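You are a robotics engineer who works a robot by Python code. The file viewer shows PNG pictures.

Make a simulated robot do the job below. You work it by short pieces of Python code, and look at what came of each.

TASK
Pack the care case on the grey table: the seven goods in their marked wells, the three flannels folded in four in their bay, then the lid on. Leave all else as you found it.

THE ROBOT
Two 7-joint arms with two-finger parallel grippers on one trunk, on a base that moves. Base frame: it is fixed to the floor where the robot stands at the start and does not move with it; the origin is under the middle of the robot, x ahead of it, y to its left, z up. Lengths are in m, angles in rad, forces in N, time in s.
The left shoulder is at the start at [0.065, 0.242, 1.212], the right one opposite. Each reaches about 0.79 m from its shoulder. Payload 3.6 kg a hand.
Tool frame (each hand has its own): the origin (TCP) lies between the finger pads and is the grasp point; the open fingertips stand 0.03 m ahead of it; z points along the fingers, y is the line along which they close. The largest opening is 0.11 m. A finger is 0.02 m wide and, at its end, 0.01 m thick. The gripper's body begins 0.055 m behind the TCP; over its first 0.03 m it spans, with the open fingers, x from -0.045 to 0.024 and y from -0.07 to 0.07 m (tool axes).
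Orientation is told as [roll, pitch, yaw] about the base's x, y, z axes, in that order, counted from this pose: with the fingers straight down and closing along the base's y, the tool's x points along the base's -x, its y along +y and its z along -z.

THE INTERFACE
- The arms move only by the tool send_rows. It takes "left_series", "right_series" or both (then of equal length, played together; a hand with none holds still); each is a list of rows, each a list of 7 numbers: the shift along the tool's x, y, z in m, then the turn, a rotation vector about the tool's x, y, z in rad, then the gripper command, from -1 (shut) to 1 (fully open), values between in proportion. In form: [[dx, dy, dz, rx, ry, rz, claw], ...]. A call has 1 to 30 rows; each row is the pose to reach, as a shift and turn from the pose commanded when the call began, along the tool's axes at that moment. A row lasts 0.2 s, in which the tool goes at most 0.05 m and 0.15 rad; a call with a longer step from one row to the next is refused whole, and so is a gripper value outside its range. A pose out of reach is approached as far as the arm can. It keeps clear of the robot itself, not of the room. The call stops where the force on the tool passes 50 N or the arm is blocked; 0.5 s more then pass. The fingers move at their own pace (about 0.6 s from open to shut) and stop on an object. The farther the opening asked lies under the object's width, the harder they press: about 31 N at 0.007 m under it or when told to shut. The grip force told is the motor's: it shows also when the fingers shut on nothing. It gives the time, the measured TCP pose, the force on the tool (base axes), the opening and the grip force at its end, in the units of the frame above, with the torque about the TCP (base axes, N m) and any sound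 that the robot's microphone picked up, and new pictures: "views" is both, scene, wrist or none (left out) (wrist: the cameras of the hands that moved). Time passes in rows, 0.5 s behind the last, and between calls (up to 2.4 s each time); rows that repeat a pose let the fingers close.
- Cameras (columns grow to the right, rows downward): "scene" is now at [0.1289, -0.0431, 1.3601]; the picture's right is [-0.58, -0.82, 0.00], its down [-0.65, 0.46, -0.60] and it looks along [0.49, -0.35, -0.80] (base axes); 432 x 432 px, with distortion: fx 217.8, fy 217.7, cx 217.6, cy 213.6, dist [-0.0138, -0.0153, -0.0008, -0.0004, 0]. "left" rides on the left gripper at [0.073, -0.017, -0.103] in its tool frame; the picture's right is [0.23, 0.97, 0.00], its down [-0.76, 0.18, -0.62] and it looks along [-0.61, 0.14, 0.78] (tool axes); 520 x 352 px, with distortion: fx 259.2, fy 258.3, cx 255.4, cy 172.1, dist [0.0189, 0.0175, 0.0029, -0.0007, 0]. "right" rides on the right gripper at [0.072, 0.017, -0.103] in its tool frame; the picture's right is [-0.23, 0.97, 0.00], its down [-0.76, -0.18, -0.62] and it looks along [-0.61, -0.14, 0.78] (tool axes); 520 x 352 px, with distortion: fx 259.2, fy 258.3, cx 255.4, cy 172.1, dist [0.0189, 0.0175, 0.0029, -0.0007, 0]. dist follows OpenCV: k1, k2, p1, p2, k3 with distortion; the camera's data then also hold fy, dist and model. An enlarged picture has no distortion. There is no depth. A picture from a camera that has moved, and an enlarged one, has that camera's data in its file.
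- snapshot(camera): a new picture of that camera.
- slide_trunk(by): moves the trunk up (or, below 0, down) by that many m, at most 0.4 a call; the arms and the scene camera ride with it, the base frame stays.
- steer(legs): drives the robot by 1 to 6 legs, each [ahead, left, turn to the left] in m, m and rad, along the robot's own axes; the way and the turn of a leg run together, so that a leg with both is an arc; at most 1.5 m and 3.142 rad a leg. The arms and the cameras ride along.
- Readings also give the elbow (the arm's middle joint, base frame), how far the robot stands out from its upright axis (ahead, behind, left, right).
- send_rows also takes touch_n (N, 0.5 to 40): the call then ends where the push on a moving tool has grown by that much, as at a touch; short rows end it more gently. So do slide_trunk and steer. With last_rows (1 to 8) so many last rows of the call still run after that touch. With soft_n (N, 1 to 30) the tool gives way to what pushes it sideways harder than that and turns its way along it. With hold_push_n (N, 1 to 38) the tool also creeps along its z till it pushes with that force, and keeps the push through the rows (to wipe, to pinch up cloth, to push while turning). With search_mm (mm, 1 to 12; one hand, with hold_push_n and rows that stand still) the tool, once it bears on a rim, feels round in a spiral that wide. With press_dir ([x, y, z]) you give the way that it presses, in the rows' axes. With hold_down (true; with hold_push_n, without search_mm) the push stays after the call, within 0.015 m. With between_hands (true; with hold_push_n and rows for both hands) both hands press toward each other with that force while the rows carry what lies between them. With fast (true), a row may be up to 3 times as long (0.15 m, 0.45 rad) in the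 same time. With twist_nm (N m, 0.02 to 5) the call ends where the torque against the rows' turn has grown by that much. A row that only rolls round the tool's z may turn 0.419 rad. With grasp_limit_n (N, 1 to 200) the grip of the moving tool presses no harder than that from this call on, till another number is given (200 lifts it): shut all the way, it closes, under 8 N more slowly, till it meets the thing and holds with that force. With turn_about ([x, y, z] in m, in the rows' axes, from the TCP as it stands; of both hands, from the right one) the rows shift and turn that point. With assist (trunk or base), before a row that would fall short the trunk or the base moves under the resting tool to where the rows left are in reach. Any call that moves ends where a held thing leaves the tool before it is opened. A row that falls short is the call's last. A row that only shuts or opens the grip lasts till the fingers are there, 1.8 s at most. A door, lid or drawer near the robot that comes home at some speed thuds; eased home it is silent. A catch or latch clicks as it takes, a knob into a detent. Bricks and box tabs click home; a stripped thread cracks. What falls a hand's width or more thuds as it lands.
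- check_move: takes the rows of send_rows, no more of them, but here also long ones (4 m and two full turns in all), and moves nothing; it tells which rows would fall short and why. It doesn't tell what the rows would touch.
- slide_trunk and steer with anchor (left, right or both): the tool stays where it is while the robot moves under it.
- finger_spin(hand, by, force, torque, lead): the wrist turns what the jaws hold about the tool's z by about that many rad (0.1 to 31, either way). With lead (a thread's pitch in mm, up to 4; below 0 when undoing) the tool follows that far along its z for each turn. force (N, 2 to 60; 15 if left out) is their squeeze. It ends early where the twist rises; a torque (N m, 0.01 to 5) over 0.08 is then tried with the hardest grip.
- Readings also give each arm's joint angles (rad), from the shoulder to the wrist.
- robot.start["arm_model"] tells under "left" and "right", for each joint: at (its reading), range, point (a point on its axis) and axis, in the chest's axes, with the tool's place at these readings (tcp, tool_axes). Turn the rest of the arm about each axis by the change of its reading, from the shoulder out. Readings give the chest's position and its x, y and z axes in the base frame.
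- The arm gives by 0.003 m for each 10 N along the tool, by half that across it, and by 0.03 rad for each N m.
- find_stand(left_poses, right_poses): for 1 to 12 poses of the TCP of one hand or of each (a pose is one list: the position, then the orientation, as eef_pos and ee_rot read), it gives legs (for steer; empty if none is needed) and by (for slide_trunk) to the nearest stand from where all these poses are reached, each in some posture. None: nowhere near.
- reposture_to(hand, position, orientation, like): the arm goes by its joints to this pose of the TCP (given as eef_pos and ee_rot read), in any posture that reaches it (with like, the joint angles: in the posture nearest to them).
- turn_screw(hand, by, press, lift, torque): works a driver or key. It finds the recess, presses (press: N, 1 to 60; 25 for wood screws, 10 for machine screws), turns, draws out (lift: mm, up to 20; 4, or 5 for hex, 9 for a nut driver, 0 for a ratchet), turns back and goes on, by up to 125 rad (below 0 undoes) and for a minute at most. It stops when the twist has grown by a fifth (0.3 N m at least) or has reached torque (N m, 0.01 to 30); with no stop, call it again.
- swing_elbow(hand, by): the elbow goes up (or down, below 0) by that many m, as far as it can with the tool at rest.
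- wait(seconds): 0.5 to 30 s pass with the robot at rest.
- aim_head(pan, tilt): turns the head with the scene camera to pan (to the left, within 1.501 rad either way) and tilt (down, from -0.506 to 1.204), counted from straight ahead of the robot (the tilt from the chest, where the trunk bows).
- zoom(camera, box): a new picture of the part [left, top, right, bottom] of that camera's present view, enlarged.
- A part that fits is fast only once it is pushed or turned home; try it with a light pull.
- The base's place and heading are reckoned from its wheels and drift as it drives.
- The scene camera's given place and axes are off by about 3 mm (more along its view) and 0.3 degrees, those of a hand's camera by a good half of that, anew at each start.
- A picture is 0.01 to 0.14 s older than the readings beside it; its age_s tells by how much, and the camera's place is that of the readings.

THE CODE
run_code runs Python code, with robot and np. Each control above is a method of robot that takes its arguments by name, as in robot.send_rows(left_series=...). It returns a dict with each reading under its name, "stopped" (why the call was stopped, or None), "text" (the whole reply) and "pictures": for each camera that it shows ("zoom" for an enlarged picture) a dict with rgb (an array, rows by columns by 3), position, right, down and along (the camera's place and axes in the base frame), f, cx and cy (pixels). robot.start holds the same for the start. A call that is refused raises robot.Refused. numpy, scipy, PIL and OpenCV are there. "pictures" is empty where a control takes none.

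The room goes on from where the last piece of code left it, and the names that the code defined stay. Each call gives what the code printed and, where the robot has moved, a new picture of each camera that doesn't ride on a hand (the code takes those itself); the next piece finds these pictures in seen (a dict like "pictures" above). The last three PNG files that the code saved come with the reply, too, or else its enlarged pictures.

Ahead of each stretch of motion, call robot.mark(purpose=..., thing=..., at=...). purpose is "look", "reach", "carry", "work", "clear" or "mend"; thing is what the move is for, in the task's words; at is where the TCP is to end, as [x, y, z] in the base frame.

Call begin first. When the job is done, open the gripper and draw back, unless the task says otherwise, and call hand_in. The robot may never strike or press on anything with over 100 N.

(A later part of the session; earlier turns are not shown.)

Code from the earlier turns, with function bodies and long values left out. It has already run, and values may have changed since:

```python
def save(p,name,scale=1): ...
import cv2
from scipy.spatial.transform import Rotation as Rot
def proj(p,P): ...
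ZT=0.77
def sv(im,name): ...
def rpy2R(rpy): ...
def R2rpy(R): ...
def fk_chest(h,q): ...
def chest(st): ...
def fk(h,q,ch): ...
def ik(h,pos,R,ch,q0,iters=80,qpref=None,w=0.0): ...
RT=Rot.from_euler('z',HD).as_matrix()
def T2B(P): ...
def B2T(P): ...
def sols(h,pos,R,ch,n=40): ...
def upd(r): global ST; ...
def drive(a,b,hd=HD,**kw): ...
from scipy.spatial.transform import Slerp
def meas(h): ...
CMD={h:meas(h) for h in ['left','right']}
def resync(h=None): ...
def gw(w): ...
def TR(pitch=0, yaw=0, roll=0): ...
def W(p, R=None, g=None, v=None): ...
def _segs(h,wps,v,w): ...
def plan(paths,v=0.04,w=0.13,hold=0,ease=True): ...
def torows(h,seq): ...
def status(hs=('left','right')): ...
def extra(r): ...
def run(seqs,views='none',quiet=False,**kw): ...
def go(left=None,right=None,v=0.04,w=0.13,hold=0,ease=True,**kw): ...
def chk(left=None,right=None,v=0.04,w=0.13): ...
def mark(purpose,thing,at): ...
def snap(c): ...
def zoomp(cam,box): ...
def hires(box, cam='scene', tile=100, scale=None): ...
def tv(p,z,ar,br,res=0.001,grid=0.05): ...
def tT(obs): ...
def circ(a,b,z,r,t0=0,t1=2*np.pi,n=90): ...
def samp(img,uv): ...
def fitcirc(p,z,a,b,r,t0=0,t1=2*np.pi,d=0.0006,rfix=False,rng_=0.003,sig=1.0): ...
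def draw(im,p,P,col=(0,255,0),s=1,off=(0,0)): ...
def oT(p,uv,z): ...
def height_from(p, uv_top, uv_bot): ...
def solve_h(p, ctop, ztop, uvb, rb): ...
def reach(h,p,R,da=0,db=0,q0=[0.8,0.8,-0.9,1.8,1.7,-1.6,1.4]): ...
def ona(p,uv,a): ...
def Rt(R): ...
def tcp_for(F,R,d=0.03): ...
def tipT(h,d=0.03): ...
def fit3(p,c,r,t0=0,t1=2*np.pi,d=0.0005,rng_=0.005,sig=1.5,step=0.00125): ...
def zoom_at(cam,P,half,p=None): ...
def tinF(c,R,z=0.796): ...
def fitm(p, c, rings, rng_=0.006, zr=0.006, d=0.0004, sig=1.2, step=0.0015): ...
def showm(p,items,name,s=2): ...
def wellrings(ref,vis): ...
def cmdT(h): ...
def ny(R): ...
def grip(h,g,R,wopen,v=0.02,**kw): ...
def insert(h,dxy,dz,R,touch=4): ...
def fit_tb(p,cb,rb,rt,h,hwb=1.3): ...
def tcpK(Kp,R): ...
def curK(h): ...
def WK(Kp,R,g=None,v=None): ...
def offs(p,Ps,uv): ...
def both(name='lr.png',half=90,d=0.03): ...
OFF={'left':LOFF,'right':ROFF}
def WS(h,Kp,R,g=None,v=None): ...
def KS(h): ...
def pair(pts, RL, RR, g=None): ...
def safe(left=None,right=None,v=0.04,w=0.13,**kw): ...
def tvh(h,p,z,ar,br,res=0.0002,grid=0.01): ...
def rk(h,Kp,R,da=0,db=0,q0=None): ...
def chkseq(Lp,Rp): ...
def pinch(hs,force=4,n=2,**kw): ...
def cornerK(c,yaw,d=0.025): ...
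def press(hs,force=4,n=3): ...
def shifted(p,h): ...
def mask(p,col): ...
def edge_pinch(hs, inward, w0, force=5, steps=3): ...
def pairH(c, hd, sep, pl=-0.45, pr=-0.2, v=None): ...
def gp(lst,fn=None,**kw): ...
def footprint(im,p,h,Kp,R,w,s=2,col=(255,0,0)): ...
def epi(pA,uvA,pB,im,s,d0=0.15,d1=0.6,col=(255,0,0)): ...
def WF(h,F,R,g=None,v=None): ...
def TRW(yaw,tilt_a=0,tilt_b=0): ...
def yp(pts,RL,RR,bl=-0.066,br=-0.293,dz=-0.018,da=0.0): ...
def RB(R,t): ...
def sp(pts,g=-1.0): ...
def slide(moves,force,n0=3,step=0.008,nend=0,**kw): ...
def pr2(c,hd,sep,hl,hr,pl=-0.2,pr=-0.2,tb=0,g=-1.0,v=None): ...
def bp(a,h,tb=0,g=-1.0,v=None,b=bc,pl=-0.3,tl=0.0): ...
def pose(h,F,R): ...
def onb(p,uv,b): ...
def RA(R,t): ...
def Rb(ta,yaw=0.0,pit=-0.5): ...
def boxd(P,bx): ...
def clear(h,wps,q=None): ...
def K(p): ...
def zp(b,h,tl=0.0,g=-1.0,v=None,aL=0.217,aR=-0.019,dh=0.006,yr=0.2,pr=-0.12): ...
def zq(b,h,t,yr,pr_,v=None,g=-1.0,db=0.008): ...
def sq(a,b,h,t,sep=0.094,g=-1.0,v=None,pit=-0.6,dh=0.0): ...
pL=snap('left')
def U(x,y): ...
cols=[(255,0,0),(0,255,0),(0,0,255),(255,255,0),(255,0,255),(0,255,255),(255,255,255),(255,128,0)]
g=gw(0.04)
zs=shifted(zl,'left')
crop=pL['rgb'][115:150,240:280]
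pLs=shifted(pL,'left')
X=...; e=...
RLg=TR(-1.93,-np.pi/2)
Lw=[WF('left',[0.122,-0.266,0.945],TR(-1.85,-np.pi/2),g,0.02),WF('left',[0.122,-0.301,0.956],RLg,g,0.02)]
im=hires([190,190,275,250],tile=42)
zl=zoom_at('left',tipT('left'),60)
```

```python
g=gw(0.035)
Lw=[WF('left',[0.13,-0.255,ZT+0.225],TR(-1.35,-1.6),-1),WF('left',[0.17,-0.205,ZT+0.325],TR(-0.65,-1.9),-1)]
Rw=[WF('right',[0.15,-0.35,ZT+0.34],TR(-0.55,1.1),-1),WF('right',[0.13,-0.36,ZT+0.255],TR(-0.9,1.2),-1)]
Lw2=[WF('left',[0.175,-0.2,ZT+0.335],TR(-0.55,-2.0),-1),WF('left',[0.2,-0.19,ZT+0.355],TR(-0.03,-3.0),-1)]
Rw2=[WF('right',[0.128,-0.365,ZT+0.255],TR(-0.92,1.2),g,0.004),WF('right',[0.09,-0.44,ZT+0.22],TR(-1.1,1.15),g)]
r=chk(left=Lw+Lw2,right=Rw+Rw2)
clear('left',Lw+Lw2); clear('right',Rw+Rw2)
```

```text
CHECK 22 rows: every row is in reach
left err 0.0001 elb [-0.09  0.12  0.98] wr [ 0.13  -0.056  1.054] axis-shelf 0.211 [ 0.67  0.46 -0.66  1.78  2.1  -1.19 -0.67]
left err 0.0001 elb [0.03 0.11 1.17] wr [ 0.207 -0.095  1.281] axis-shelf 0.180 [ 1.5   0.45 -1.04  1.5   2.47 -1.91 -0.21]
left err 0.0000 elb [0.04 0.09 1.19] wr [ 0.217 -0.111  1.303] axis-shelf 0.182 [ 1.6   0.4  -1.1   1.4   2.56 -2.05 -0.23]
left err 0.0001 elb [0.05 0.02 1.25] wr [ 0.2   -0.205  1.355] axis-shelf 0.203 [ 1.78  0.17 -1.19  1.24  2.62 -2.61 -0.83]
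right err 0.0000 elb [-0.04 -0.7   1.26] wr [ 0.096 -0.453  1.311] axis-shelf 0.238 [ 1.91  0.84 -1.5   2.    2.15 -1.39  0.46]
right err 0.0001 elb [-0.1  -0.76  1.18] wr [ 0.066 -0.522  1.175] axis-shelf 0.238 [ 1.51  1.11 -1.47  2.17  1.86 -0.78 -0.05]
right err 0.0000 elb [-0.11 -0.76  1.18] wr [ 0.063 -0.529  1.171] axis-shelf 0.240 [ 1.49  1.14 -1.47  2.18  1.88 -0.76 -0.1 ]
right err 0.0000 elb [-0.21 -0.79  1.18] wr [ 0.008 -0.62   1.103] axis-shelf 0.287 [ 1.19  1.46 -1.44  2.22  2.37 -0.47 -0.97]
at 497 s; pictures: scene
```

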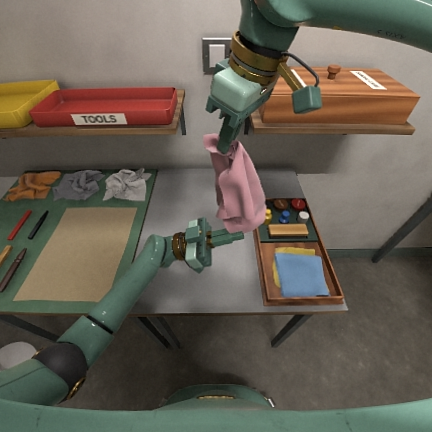

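```python
mark('carry','pink flannel',[0.2,-0.19,ZT+0.355])
r=safe(left=Lw+Lw2,right=Rw+Rw2)
im=hires([165,130,275,260],tile=52); sv(im['rgb'],'h.png')
pR=snap('right'); pL=snap('left')
sv(np.hstack([cv2.resize(pL['rgb'],None,fx=1.5,fy=1.5),cv2.resize(pR['rgb'],None,fx=1.5,fy=1.5)]),'lr.png')
```

```text
CHECK 22 rows: every row is in reach
L T [ 0.1938 -0.2059  1.1662] rpy [-0.001 -0.027 -2.997] F [ 0.1 -0.1 -0.5] w 0.0019 gf 30.9 q [ 1.84  0.19 -1.3   1.25  2.59 -2.45 -0.94] elb [0.05 0.02 1.26]
R T [ 0.0764 -0.4653  1.0165] rpy [-0.002 -1.098  1.151] F [-0.5 -0.8  0.3] w 0.0355 gf 0.0 q [ 1.1   1.46 -1.33  2.22  2.34 -0.48 -0.93] elb [-0.21 -0.8   1.18]
  >> left joints allow a turn about the tool's z of: [2.269, -4.538]
  >> right joints allow a turn about the tool's z of: [4.014, -2.094]
at 504 s; pictures: scene, h.png, lr.png
```

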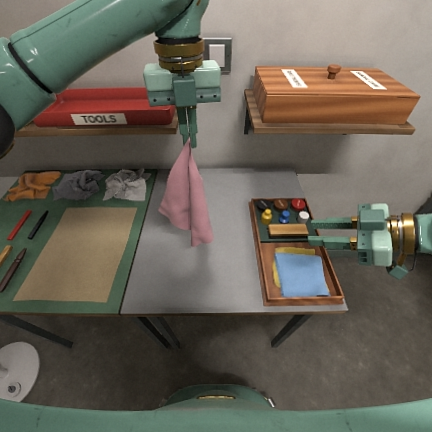

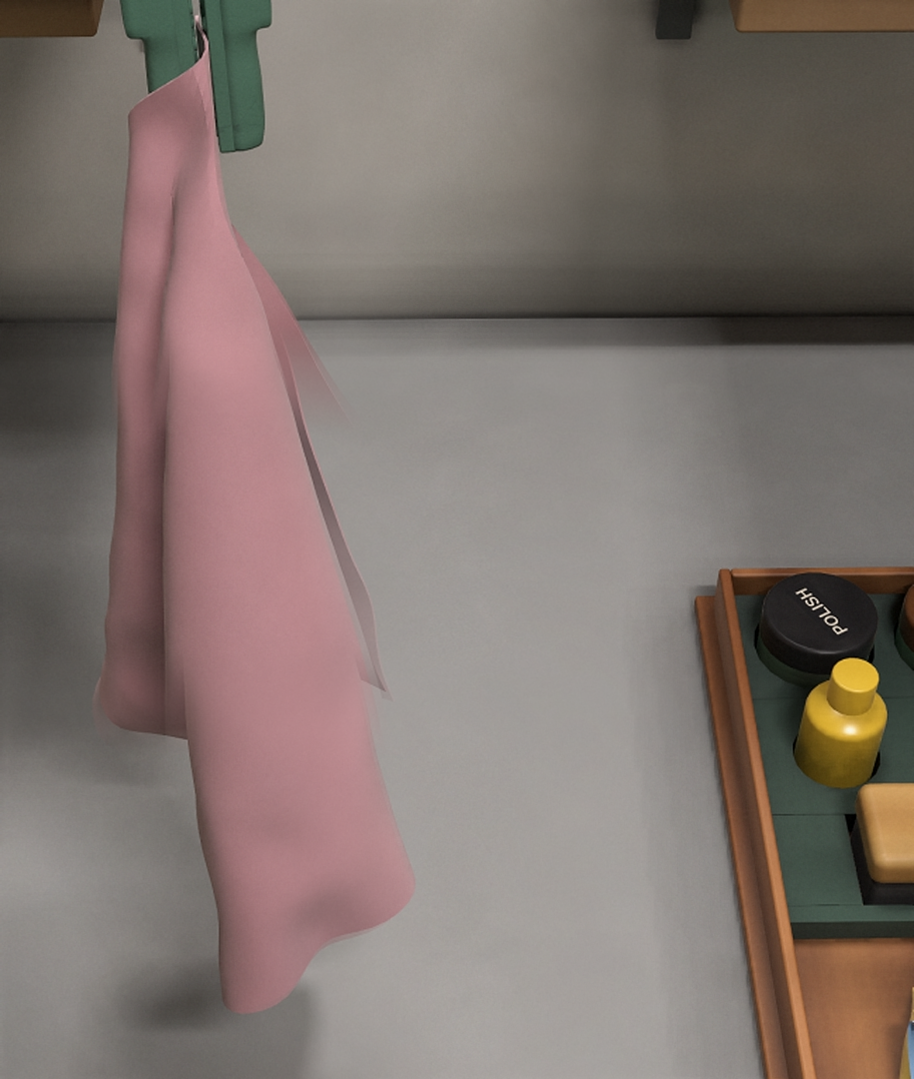

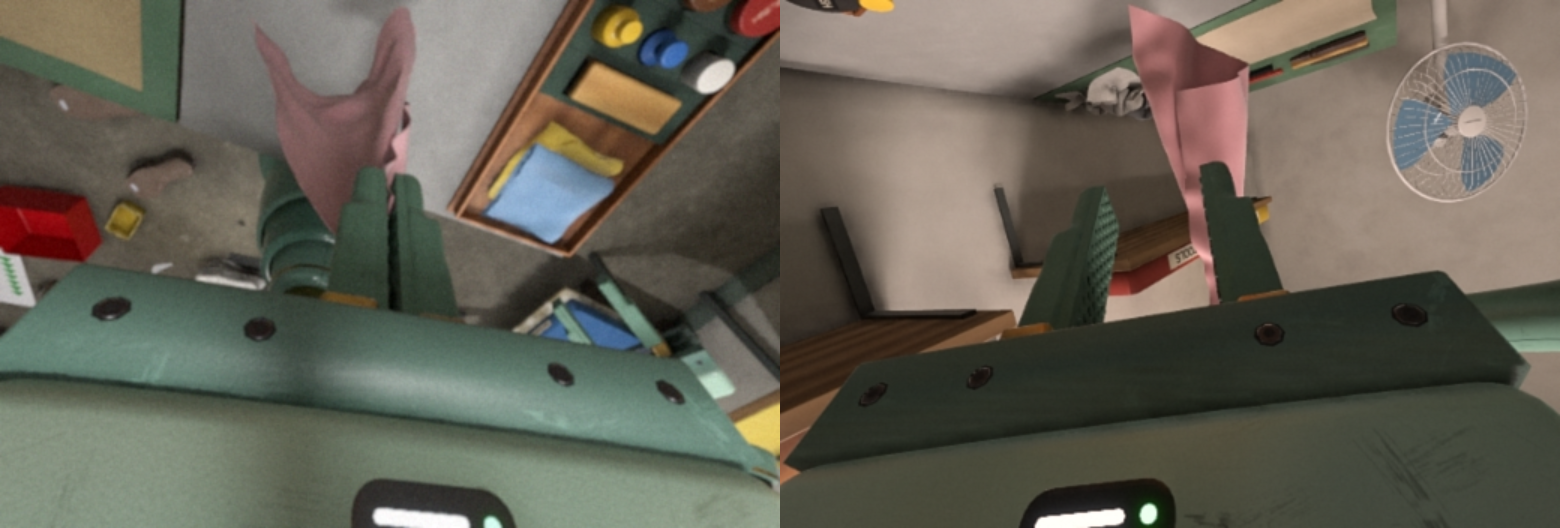

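```python
im=hires([140,130,240,260],tile=52); sv(im['rgb'],'h.png')
pR=snap('right'); pL=snap('left')
zr=zoomp('right',[190,0,370,125]); zl=zoomp('left',[130,0,330,150])
sv(np.hstack([cv2.resize(zl['rgb'],None,fx=1.5,fy=1.5),cv2.resize(zr['rgb'],None,fx=1.5,fy=1.5)[:530]][:2]) if zl['rgb'].shape==zr['rgb'].shape else cv2.resize(zr['rgb'],None,fx=1.5,fy=1.5),'lr.png'); print(zl['rgb'].shape,zr['rgb'].shape)
```

```text
(353, 520, 3) (353, 520, 3)
at 506 s; pictures: h.png, lr.png
```

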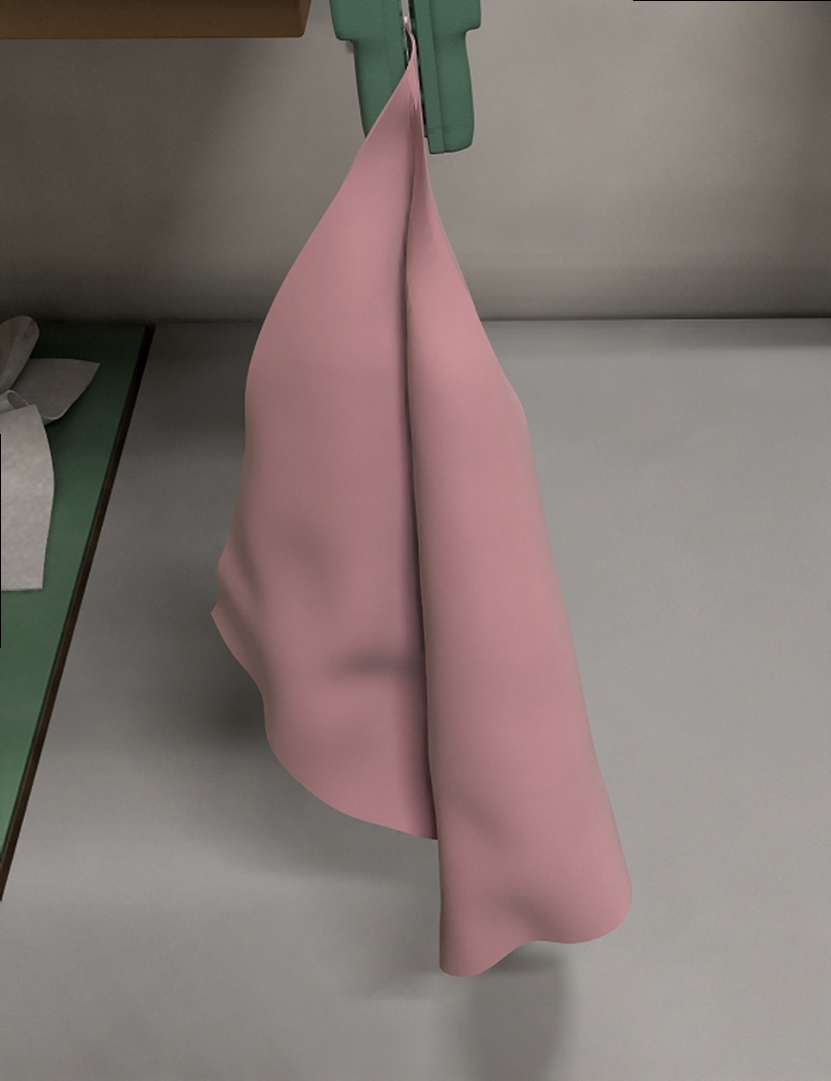

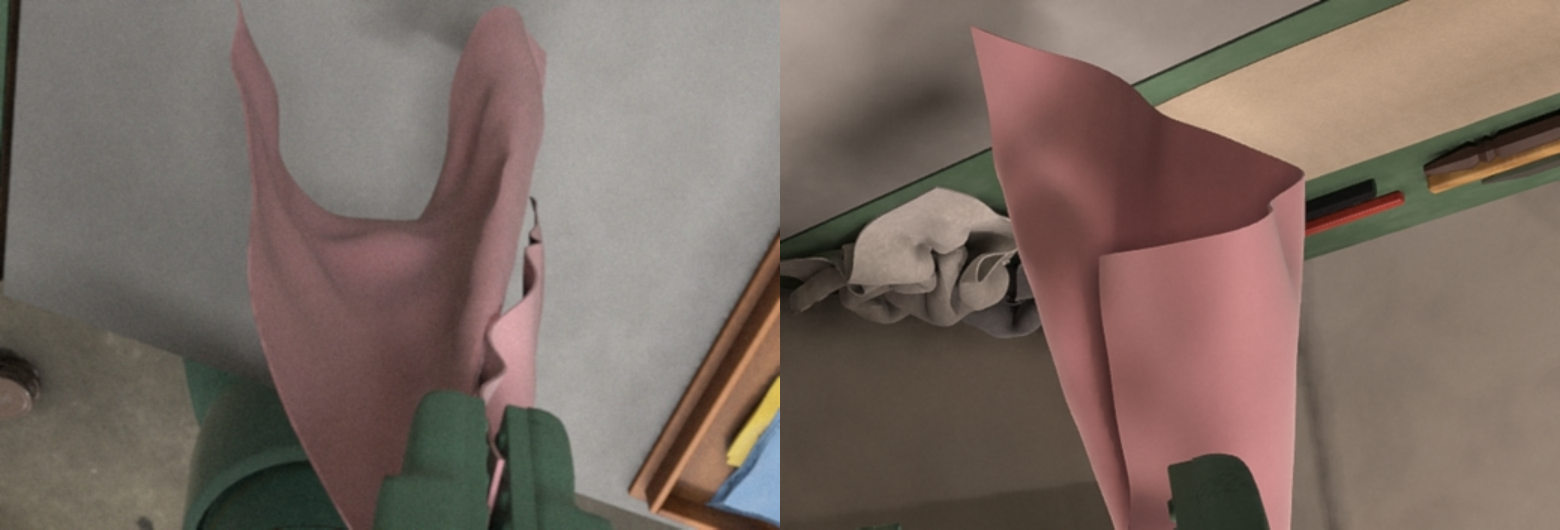

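```python
zl=zoomp('left',[120,0,230,75]); zs=shifted(zl,'left')
I=cv2.resize(zl['rgb'],None,fx=2,fy=2,interpolation=cv2.INTER_CUBIC)
im=hires([150,175,200,235],tile=40)
sv(im['rgb'],'h.png'); sv(I,'z2.png'); print(im['rgb'].shape)
```

```text
(648, 540, 3)
at 506 s; pictures: h.png, z2.png
```

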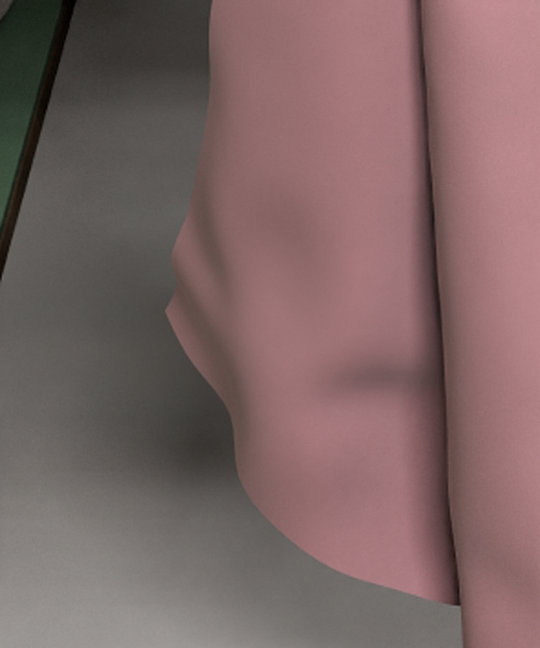

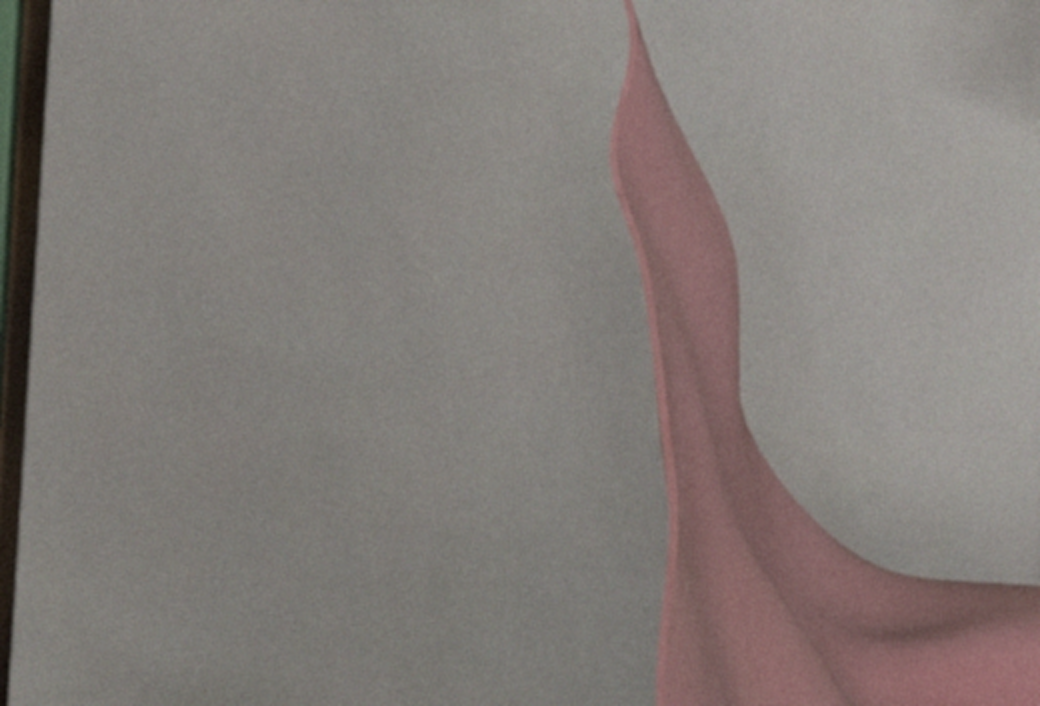

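```python
X,e=tT([(im,(165,312)),(zs,(628/2,0))]); print('farleft',X.round(3),e, 'dist from grip',np.linalg.norm(X-(tipT('left')-OFF['left'])))
X2,e=tT([(im,(236,470)),(zs,(740/2,400/2))]); print('hem',X2.round(3),e)
zrs=shifted(zr,'right')
print(proj(zrs,T2B(X))*1.5+[780,0])
zl2=zoomp('left',[130,0,330,150]); zs2=shifted(zl2,'left')
for nm,a_,b_ in [('low',((972-780)/1.5,27/1.5),(505/1.5,8/1.5)),('low2',((972-780)/1.5,27/1.5),(545/1.5,55/1.5)),('B',((1100-780)/1.5,255/1.5),(533/1.5,198/1.5))]:
    Y,e=tT([(zrs,a_),(zs2,b_)]); print(nm,Y.round(3),e,np.linalg.norm(Y-(tipT('left')-OFF['left'])))
```

```text
farleft [ 0.217 -0.112  0.954] [0.0008, 0.0008] dist from grip 0.18913821518316484
hem [ 0.179 -0.131  0.939] [0.0016, 0.0016]
[1171.7397  422.853 ]
low [ 0.228 -0.191  0.808] [0.0024, 0.0024] 0.3190521732493581
low2 [ 0.218 -0.211  0.817] [0.0006, 0.0006] 0.31007205552162764
B [ 0.186 -0.215  0.902] [0.0003, 0.0003] 0.22536782622352838
at 506 s; pictures: 1648_zoom.png
```

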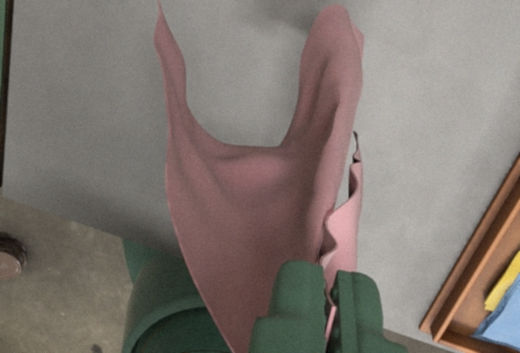

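```python
g=gw(0.035)
Fl=[0.2,-0.19,ZT+0.355]
Lw=[WF('left',Fl,TR(-0.03,-1.45),-1),WF('left',Fl,TR(-0.03,0.1),-1)]
Rw=[WF('right',[0.09,-0.39,0.985],TR(-1.17,0.8),g),WF('right',[0.108,-0.30,0.98],TR(-1.22,0.43),g)]
r=chk(left=Lw,right=Rw); clear('left',Lw); clear('right',Rw)
r=chk(right=Rw+[WF('right',[0.2,-0.258,0.95],TR(-1.22,0.43),g)])
```

```text
CHECK 25 rows: right hand would fall short: row 16, 17, 18, 19, 20, 21, 22 (row 16: joint 4 at its end (1 is at the shoulder); short by 0.008 m and 0.035 rad; another posture of the arm reaches the last pose; with assist the robot looks for a place from which the rows are in reach)
left err 0.0001 elb [0.03 0.04 1.32] wr [ 0.193 -0.199  1.355] axis-shelf 0.204 [ 2.06  0.24 -1.66  1.3   2.59 -2.01  0.29]
left err 0.0001 elb [0.   0.01 1.38] wr [ 0.187 -0.207  1.355] axis-shelf 0.207 [ 2.33  0.15 -2.08  1.31  2.76 -1.67  1.56]
right err 0.0000 elb [-0.26 -0.73  1.01] wr [-0.053 -0.536  1.084] axis-shelf 0.313 [ 0.04  0.92 -0.25  2.48  1.05 -0.83  0.29]
right err 0.0001 elb [-0.28 -0.52  0.9 ] wr [-0.082 -0.387  1.069] axis-shelf 0.315 [ 0.01  0.15 -0.54  2.48  0.26 -1.29  0.51]
CHECK 10 rows: right hand would fall short: row 5, 6 (row 5: joint 4 at its end (1 is at the shoulder); short by 0.032 m and 0.122 rad; another posture of the arm reaches the last pose; with assist the robot looks for a place from which the rows are in reach)
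at 506 s; pictures: scene
```

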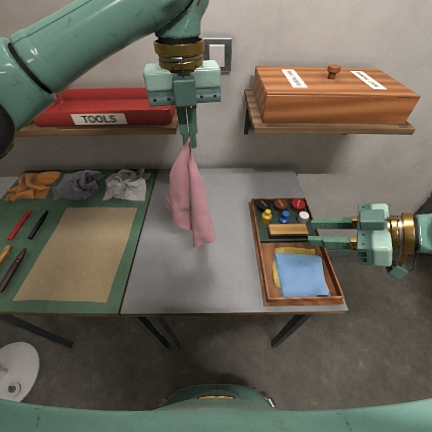

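```python
Lw=[WF('left',[0.215,-0.19,ZT+0.355],TR(-0.03,-1.45),-1),WF('left',[0.24,-0.19,ZT+0.355],TR(-0.03,0.1),-1)]
Rw=[WF('right',[0.125,-0.385,0.975],TR(-1.15,0.9),g),WF('right',[0.15,-0.305,0.975],TR(-1.2,0.5),g)]
r=chk(left=Lw,right=Rw); clear('left',Lw); clear('right',Rw)
r=chk(right=Rw+[WF('right',[0.24,-0.258,0.95],TR(-1.22,0.43),g)])
```

```text
CHECK 25 rows: every row is in reach
left err 0.0001 elb [0.04 0.03 1.31] wr [ 0.208 -0.199  1.355] axis-shelf 0.194 [ 2.04  0.21 -1.65  1.21  2.58 -2.04  0.25]
left err 0.0001 elb [ 0.02 -0.01  1.36] wr [ 0.227 -0.207  1.355] axis-shelf 0.180 [ 2.23  0.08 -2.04  1.07  2.77 -1.79  1.5 ]
right err 0.0000 elb [-0.19 -0.76  1.08] wr [-0.002 -0.543  1.078] axis-shelf 0.273 [ 0.48  1.13 -0.71  2.3   1.12 -0.56  0.23]
right err 0.0000 elb [-0.19 -0.6   0.92] wr [-0.032 -0.404  1.068] axis-shelf 0.272 [ 0.29  0.41 -0.63  2.36  0.41 -1.24  0.75]
CHECK 9 rows: every row is in reach
at 506 s; pictures: scene
```

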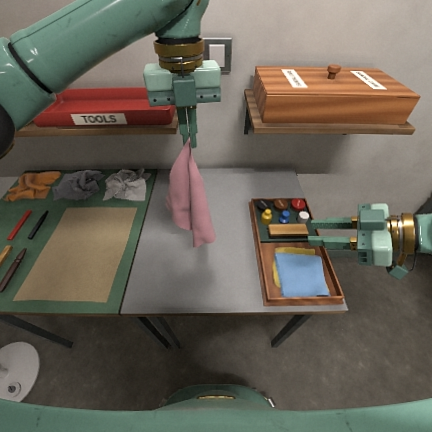

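```python
mark('reach','pink flannel',[0.15,-0.305,0.975])
r=safe(left=Lw,right=Rw)
```

```text
CHECK 25 rows: every row is in reach
L T [ 0.2328 -0.2066  1.1657] rpy [ 0.    -0.03   0.099] F [-0.6 -1.1 -0.6] w 0.0019 gf 31.2 q [ 2.15  0.12 -1.88  1.07  2.67 -1.9   1.6 ] elb [0.03 0.   1.34]
R T [ 0.1236 -0.32    0.9987] rpy [ 0.    -1.198  0.504] F [-1.5 -1.2  0. ] w 0.0355 gf 0.0 q [ 0.61  0.68 -1.    2.36  0.31 -1.24  1.22] elb [-0.13 -0.67  0.99]
  >> left joints allow a turn about the tool's z of: [5.236, -1.571]
  >> right joints allow a turn about the tool's z of: [2.443, -5.76]
at 511 s; pictures: scene
```

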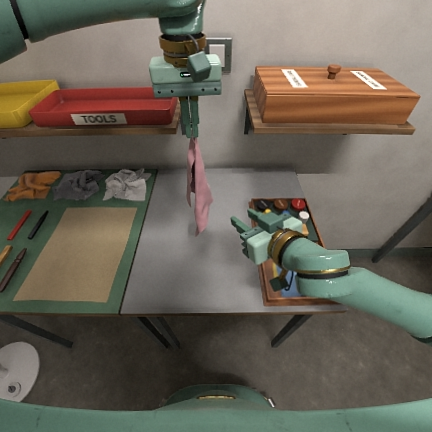

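```python
im=hires([175,160,265,245],tile=44); sv(im['rgb'],'h.png'); print(im['rgb'].shape)
zr=zoom_at('right',tipT('right',0.07),75); zrs=shifted(zr,'right')
sv(cv2.resize(zr['rgb'],None,fx=2,fy=2,interpolation=cv2.INTER_CUBIC),'z2.png')
pL=snap('left'); save(pL,'l.png',1.5)
```

```text
(834, 883, 3)
at 513 s; pictures: h.png, z2.png, l.png
```

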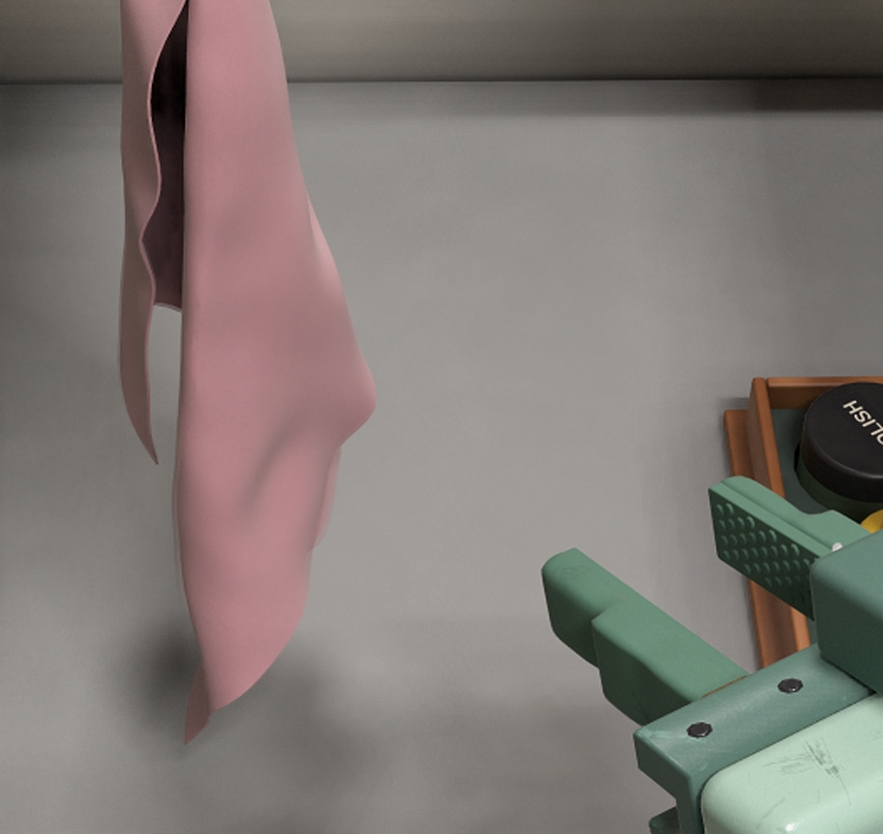

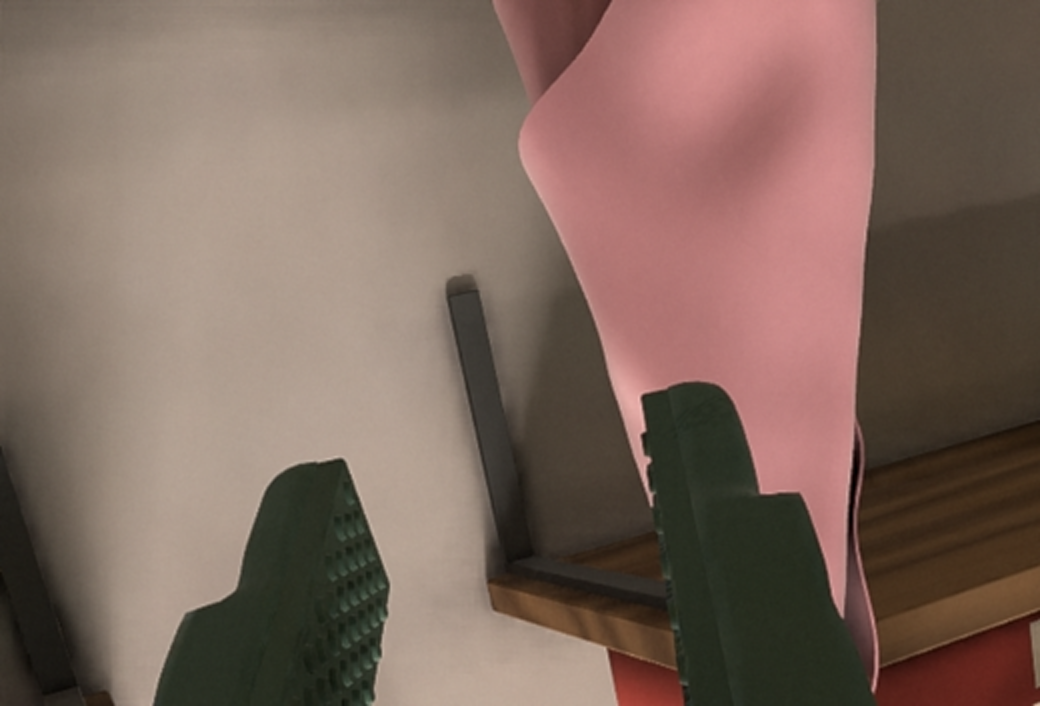

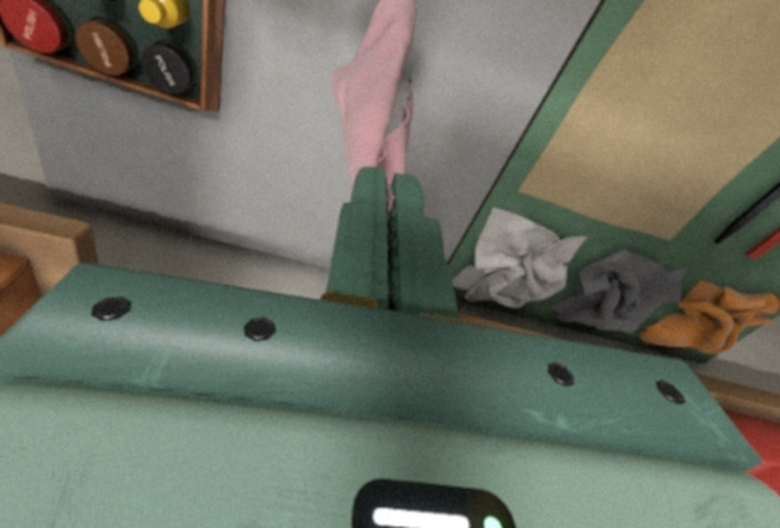

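```python
im=hires([165,125,235,245],tile=44); sv(im['rgb'],'h.png'); print(im['rgb'].shape)
pR=snap('right'); save(pR,'r.png',2)
pL=snap('left'); save(pL,'l.png',2)
```

```text
(1177, 688, 3)
at 513 s; pictures: h.png, r.png, l.png
```

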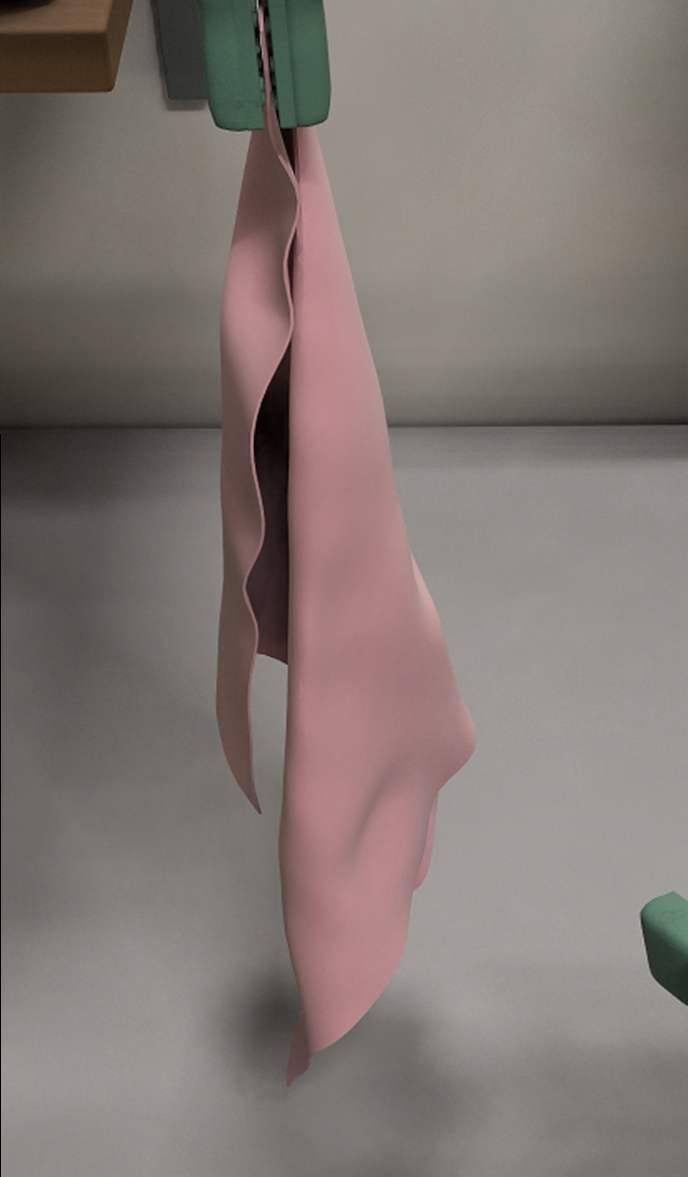

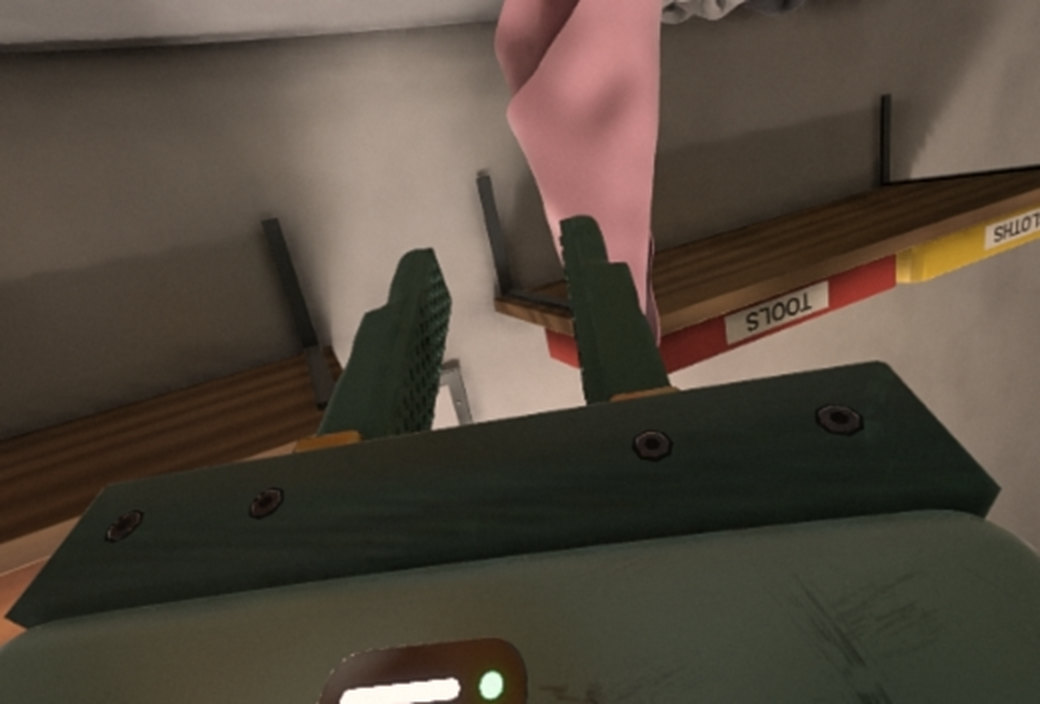

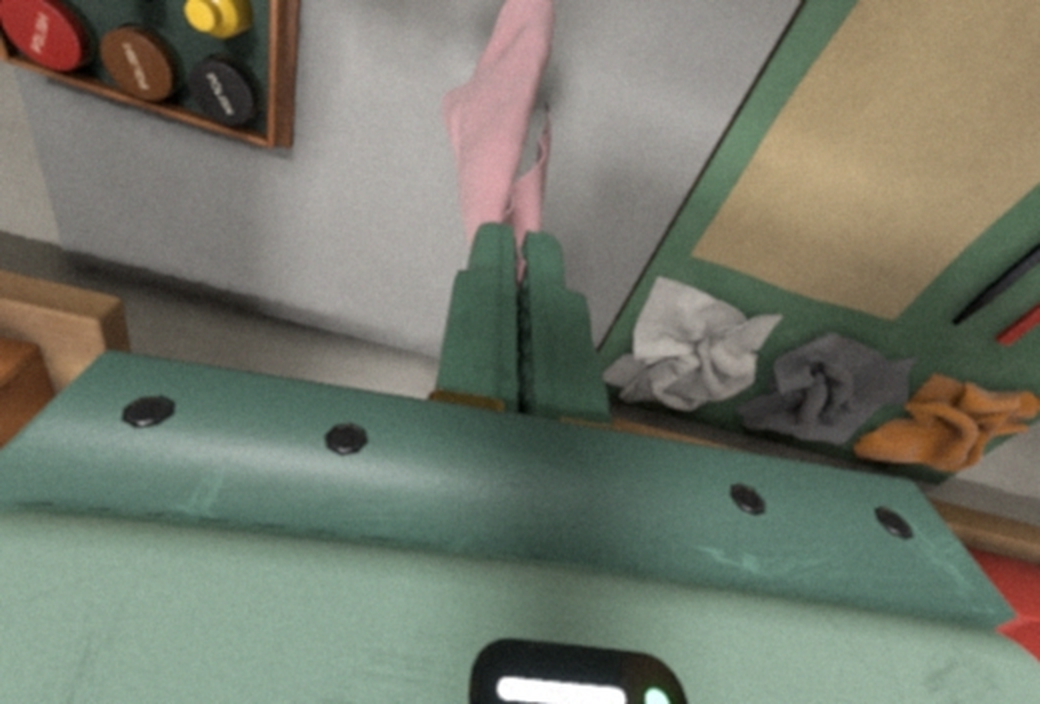

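```python
Lw=[WF('left',[0.235,-0.185,ZT+0.36],TR(-0.03,-2.1),-1)]
mark('mend','pink flannel',[0.235,-0.185,ZT+0.36])
r=safe(left=Lw,w=0.11)
```

```text
CHECK 22 rows: every row is in reach
L T [ 0.2296 -0.2007  1.1711] rpy [-0.002 -0.035 -2.098] F [ 0.3 -0.2 -0.2] w 0.0019 gf 31.5 q [ 1.87  0.14 -1.32  1.05  2.53 -2.4  -0.24] elb [0.05 0.01 1.27]
  >> left joints allow a turn about the tool's z of: [3.142, -3.665]
at 518 s; pictures: scene
```

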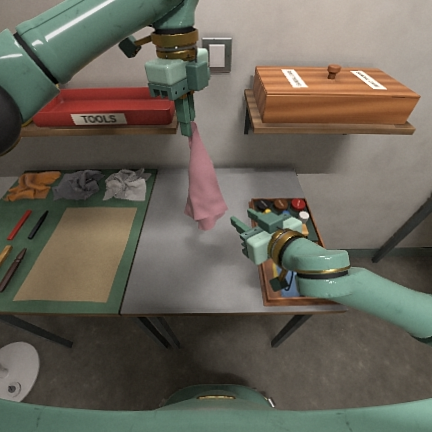

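```python
im=hires([160,125,250,245],tile=44); sv(im['rgb'],'h.png'); print(im['rgb'].shape)
pR=snap('right'); save(pR,'r.png',2)
pL=snap('left'); save(pL,'l.png',2)
```

```text
(1178, 884, 3)
at 519 s; pictures: h.png, r.png, l.png
```

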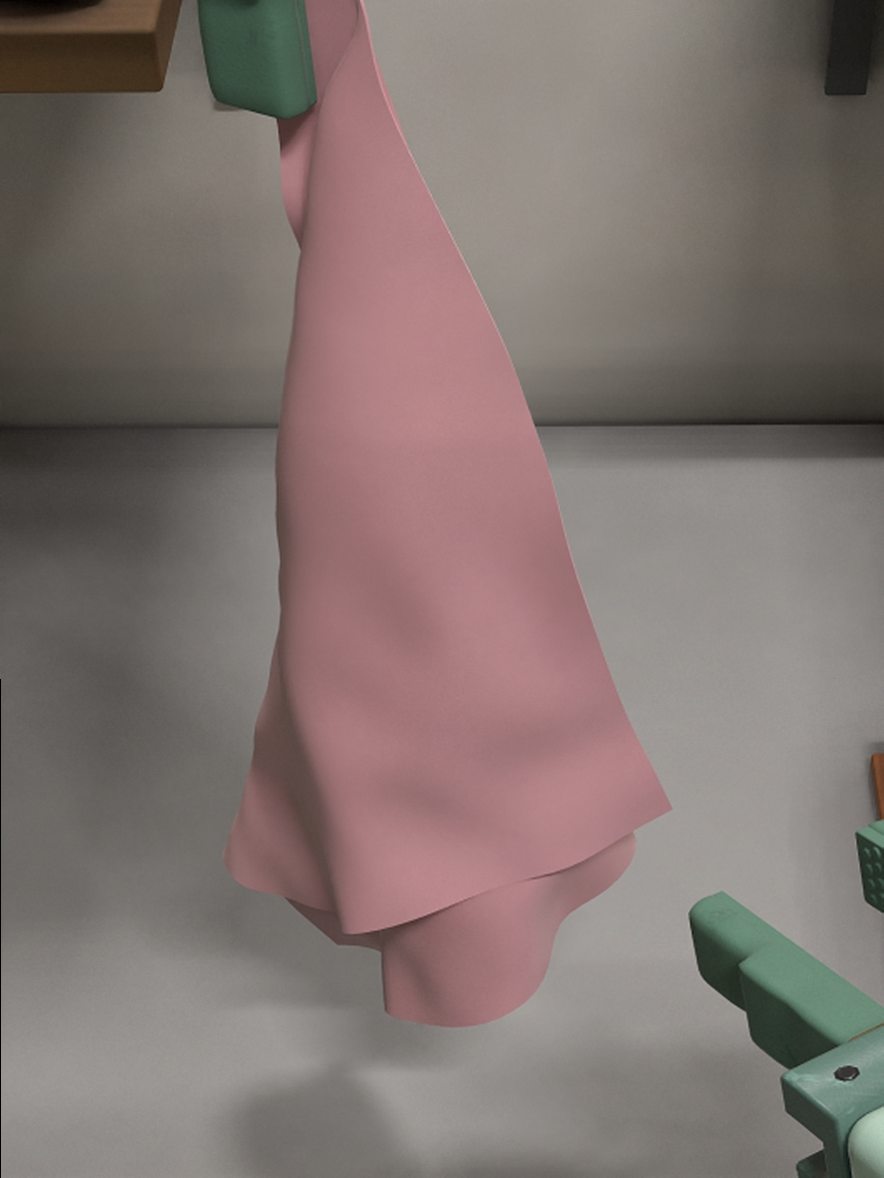

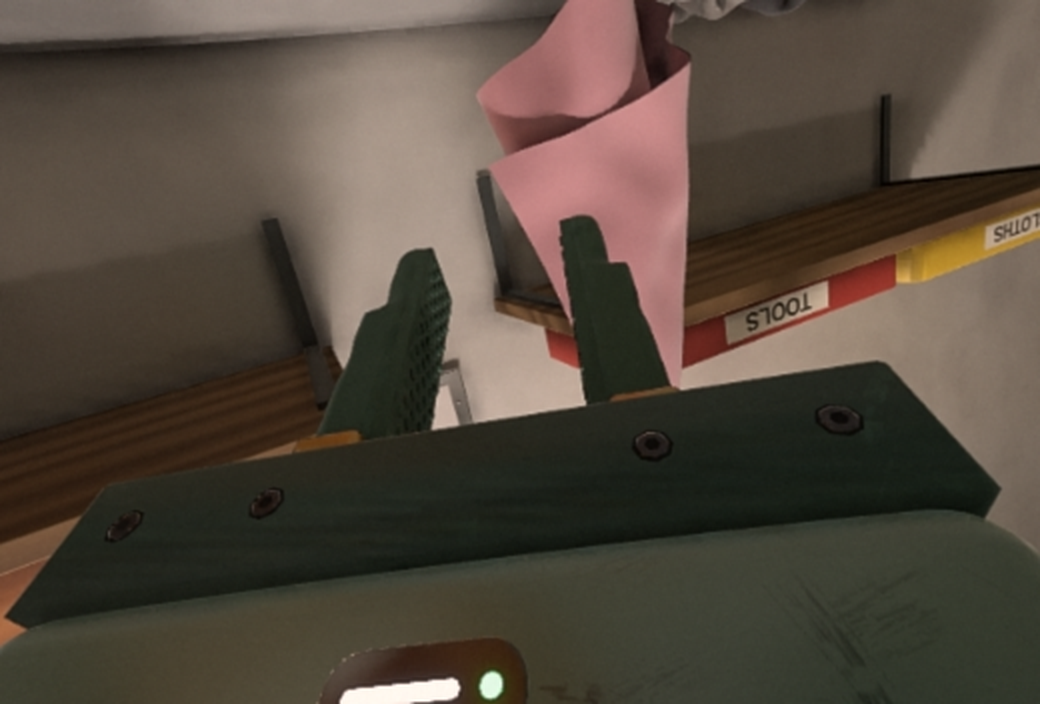

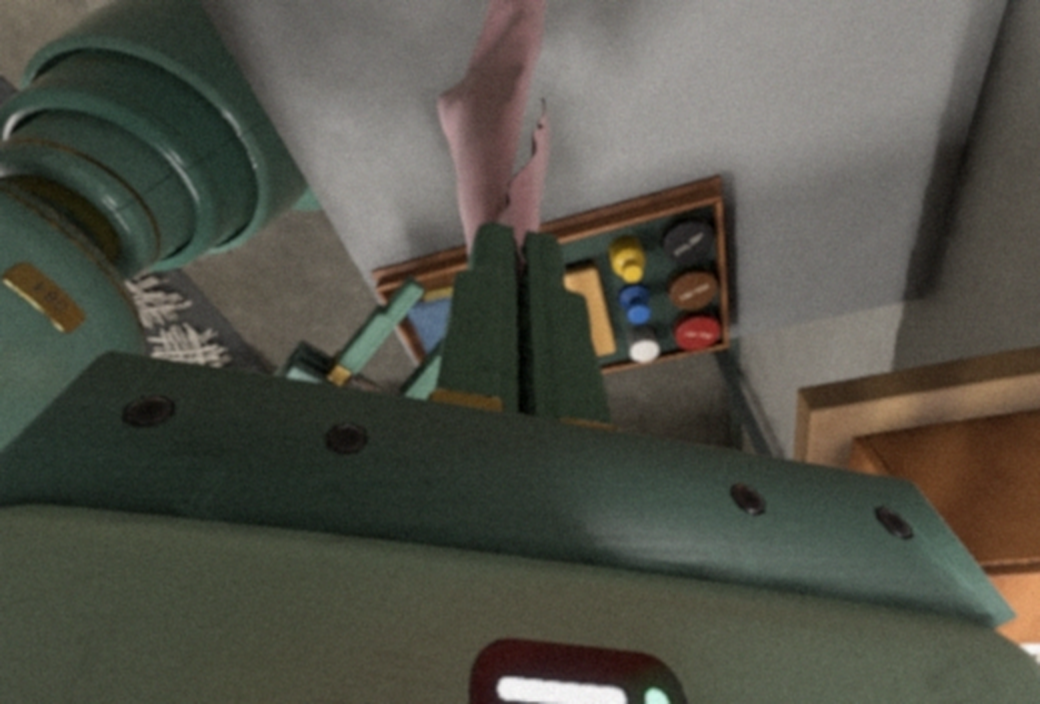

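```python
zr=zoomp('right',[220,0,370,110]); zrs=shifted(zr,'right')
I=cv2.resize(zr['rgb'],None,fx=2,fy=2,interpolation=cv2.INTER_CUBIC); J=I.copy()
pts=[(672,810),(636,829),(580,862),(520,880),(440,911),(348,934),(636,850),(625,705)]
for p_,c in zip(pts,cols): epi(im,p_,zrs,J,2,0.2,0.8,c)
sv(J,'z2.png')
pRs=shifted(pR,'right')
for nm,a_,b_ in [('tip',(672,810),(490/2,166/2)),('hemL',(348,934),(690/2,65/2)),('fold',(636,848),(477/2,95/2))]:
    X,e=tT([(im,a_),(pRs,b_)]); print(nm,X.round(4),np.round(e,4))
```

```text
tip [ 0.2114 -0.2786  0.945 ] [0.0007 0.0007]
hemL [ 0.1886 -0.1921  0.9232] [0.0021 0.0021]
fold [ 0.225  -0.2709  0.9156] [0.0018 0.0018]
at 519 s; pictures: z2.png
```

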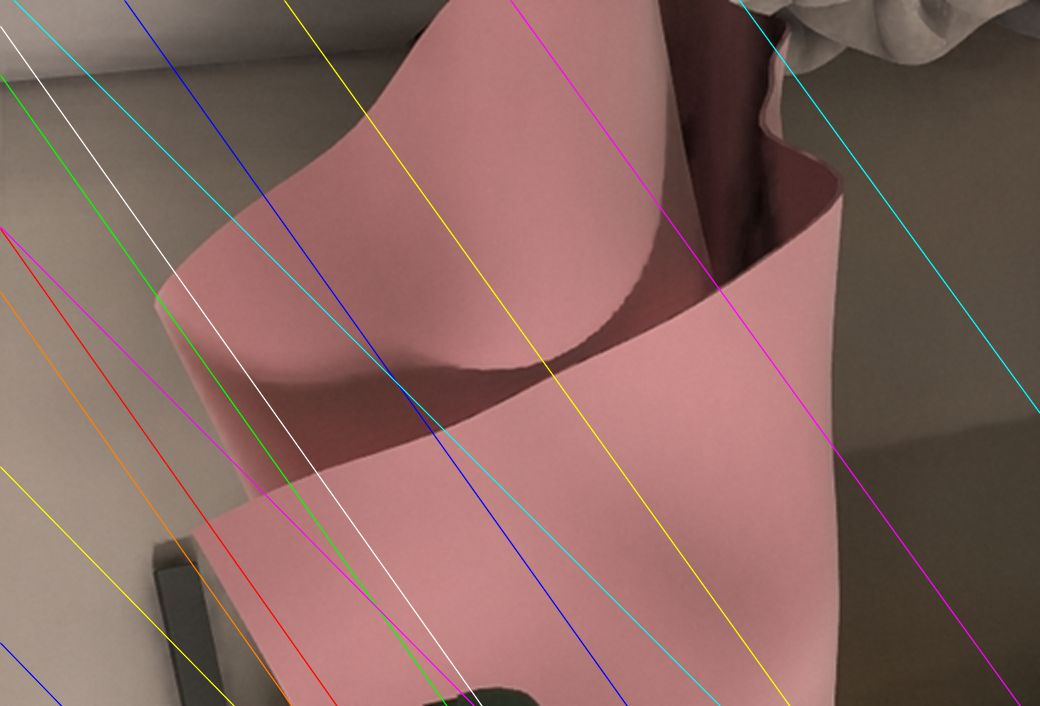

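```python
for a_,b_ in [((672,810),(195,537)),((636,829),(290,484)),((580,862),(433,432)),((520,880),(552,378)),((440,911),(718,289)),((625,705),(292,706)),((636,840),(157,302)),((580,905),(290,178))]:
    X,e=tT([(im,a_),(zrs,(b_[0]/2,b_[1]/2))]); print(X.round(4),np.round(e,4))
# real place of right fingertips
print(tipT('right')-OFF['right'], CMD['right'][1].T@np.array([0,0,1]))
X,e=tT([(im,(690,912)),(pRs,(603/2,225/2))]); print('near finger outer',X.round(4),e)
```

```text
[ 0.2112 -0.2789  0.9455] [0.0011 0.0011]
[ 0.2063 -0.2682  0.9424] [0. 0.]
[ 0.1963 -0.2531  0.9406] [0.0001 0.0001]
[ 0.1931 -0.2373  0.9373] [0.0001 0.0001]
[ 0.1873 -0.2159  0.9315] [0. 0.]
[ 0.2259 -0.2652  0.9696] [0. 0.]
[ 0.2276 -0.2705  0.9155] [0.0011 0.0011]
[ 0.2123 -0.2551  0.9062] [0.0021 0.0021]
[ 0.1497 -0.3046  0.9753] [-0.932   0.     -0.3624]
near finger outer [ 0.1482 -0.2761  0.9736] [0.0033, 0.0033]
at 519 s; pictures: none, as the robot has not moved
```

```python
def frameUV(u,v):
    z=np.array(u,float); z/=np.linalg.norm(z); x=-np.array(v,float); x-=z*(x@z); x/=np.linalg.norm(x)
    return RT@np.c_[x,np.cross(z,x),z]
Rz_=Rot.from_euler('z',-0.9).as_matrix()
ax0=np.array([0.235,-0.185,0]); ax1=np.array([0.23,-0.185,0])
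Tp=Rz_@(np.array([0.2112,-0.2789,0.9455])-ax0)+ax1
u=Rz_@np.array([-0.49,0.86,-0.16]); v=Rz_@np.array([0.47,0.44,0.77])
v2=v+np.array([0,0,0.35])
Rg=frameUV(u,v2); print(Tp,u,v,R2rpy(RT.T@Rg))
g=gw(0.03)
Lw=[WF('left',[0.232,-0.185,ZT+0.36],TR(-0.03,-2.55),-1),WF('left',[0.23,-0.185,ZT+0.36],TR(-0.03,-3.0),-1)]
Rm=Slerp([0,1],Rot.from_matrix([CMD['right'][1],Rg]))(0.55).as_matrix()
Rw=[WF('right',[0.125,-0.305,0.972],Rm,g),WF('right',Tp-0.055*u+0.012*v,Rg,g)]
r=chk(left=Lw,right=Rw); clear('right',Rw+[WF('right',Tp+0.022*u+0.012*v,Rg,g)])
```

```text
[ 0.1417 -0.2247  0.9455] [ 0.3691  0.9184 -0.16  ] [ 0.6368 -0.0947  0.77  ] [ 1.249  -1.0419 -0.1018]
CHECK 8 rows: every row is in reach
right err 0.0001 elb [-0.14 -0.73  1.04] wr [-0.008 -0.471  1.049] axis-shelf 0.279 [ 0.68  0.94 -1.05  2.29  0.47 -0.53  1.06]
right err 0.0000 elb [-0.09 -0.72  1.09] wr [ 0.046 -0.479  1.012] axis-shelf 0.261 [ 1.08  0.93 -1.52  2.03  0.38  0.09  1.11]
right err 0.0000 elb [-0.05 -0.66  1.06] wr [ 0.074 -0.408  0.999] axis-shelf 0.244 [ 1.07  0.68 -1.48  1.86  0.39 -0.01  1.13]
at 519 s; pictures: scene
```

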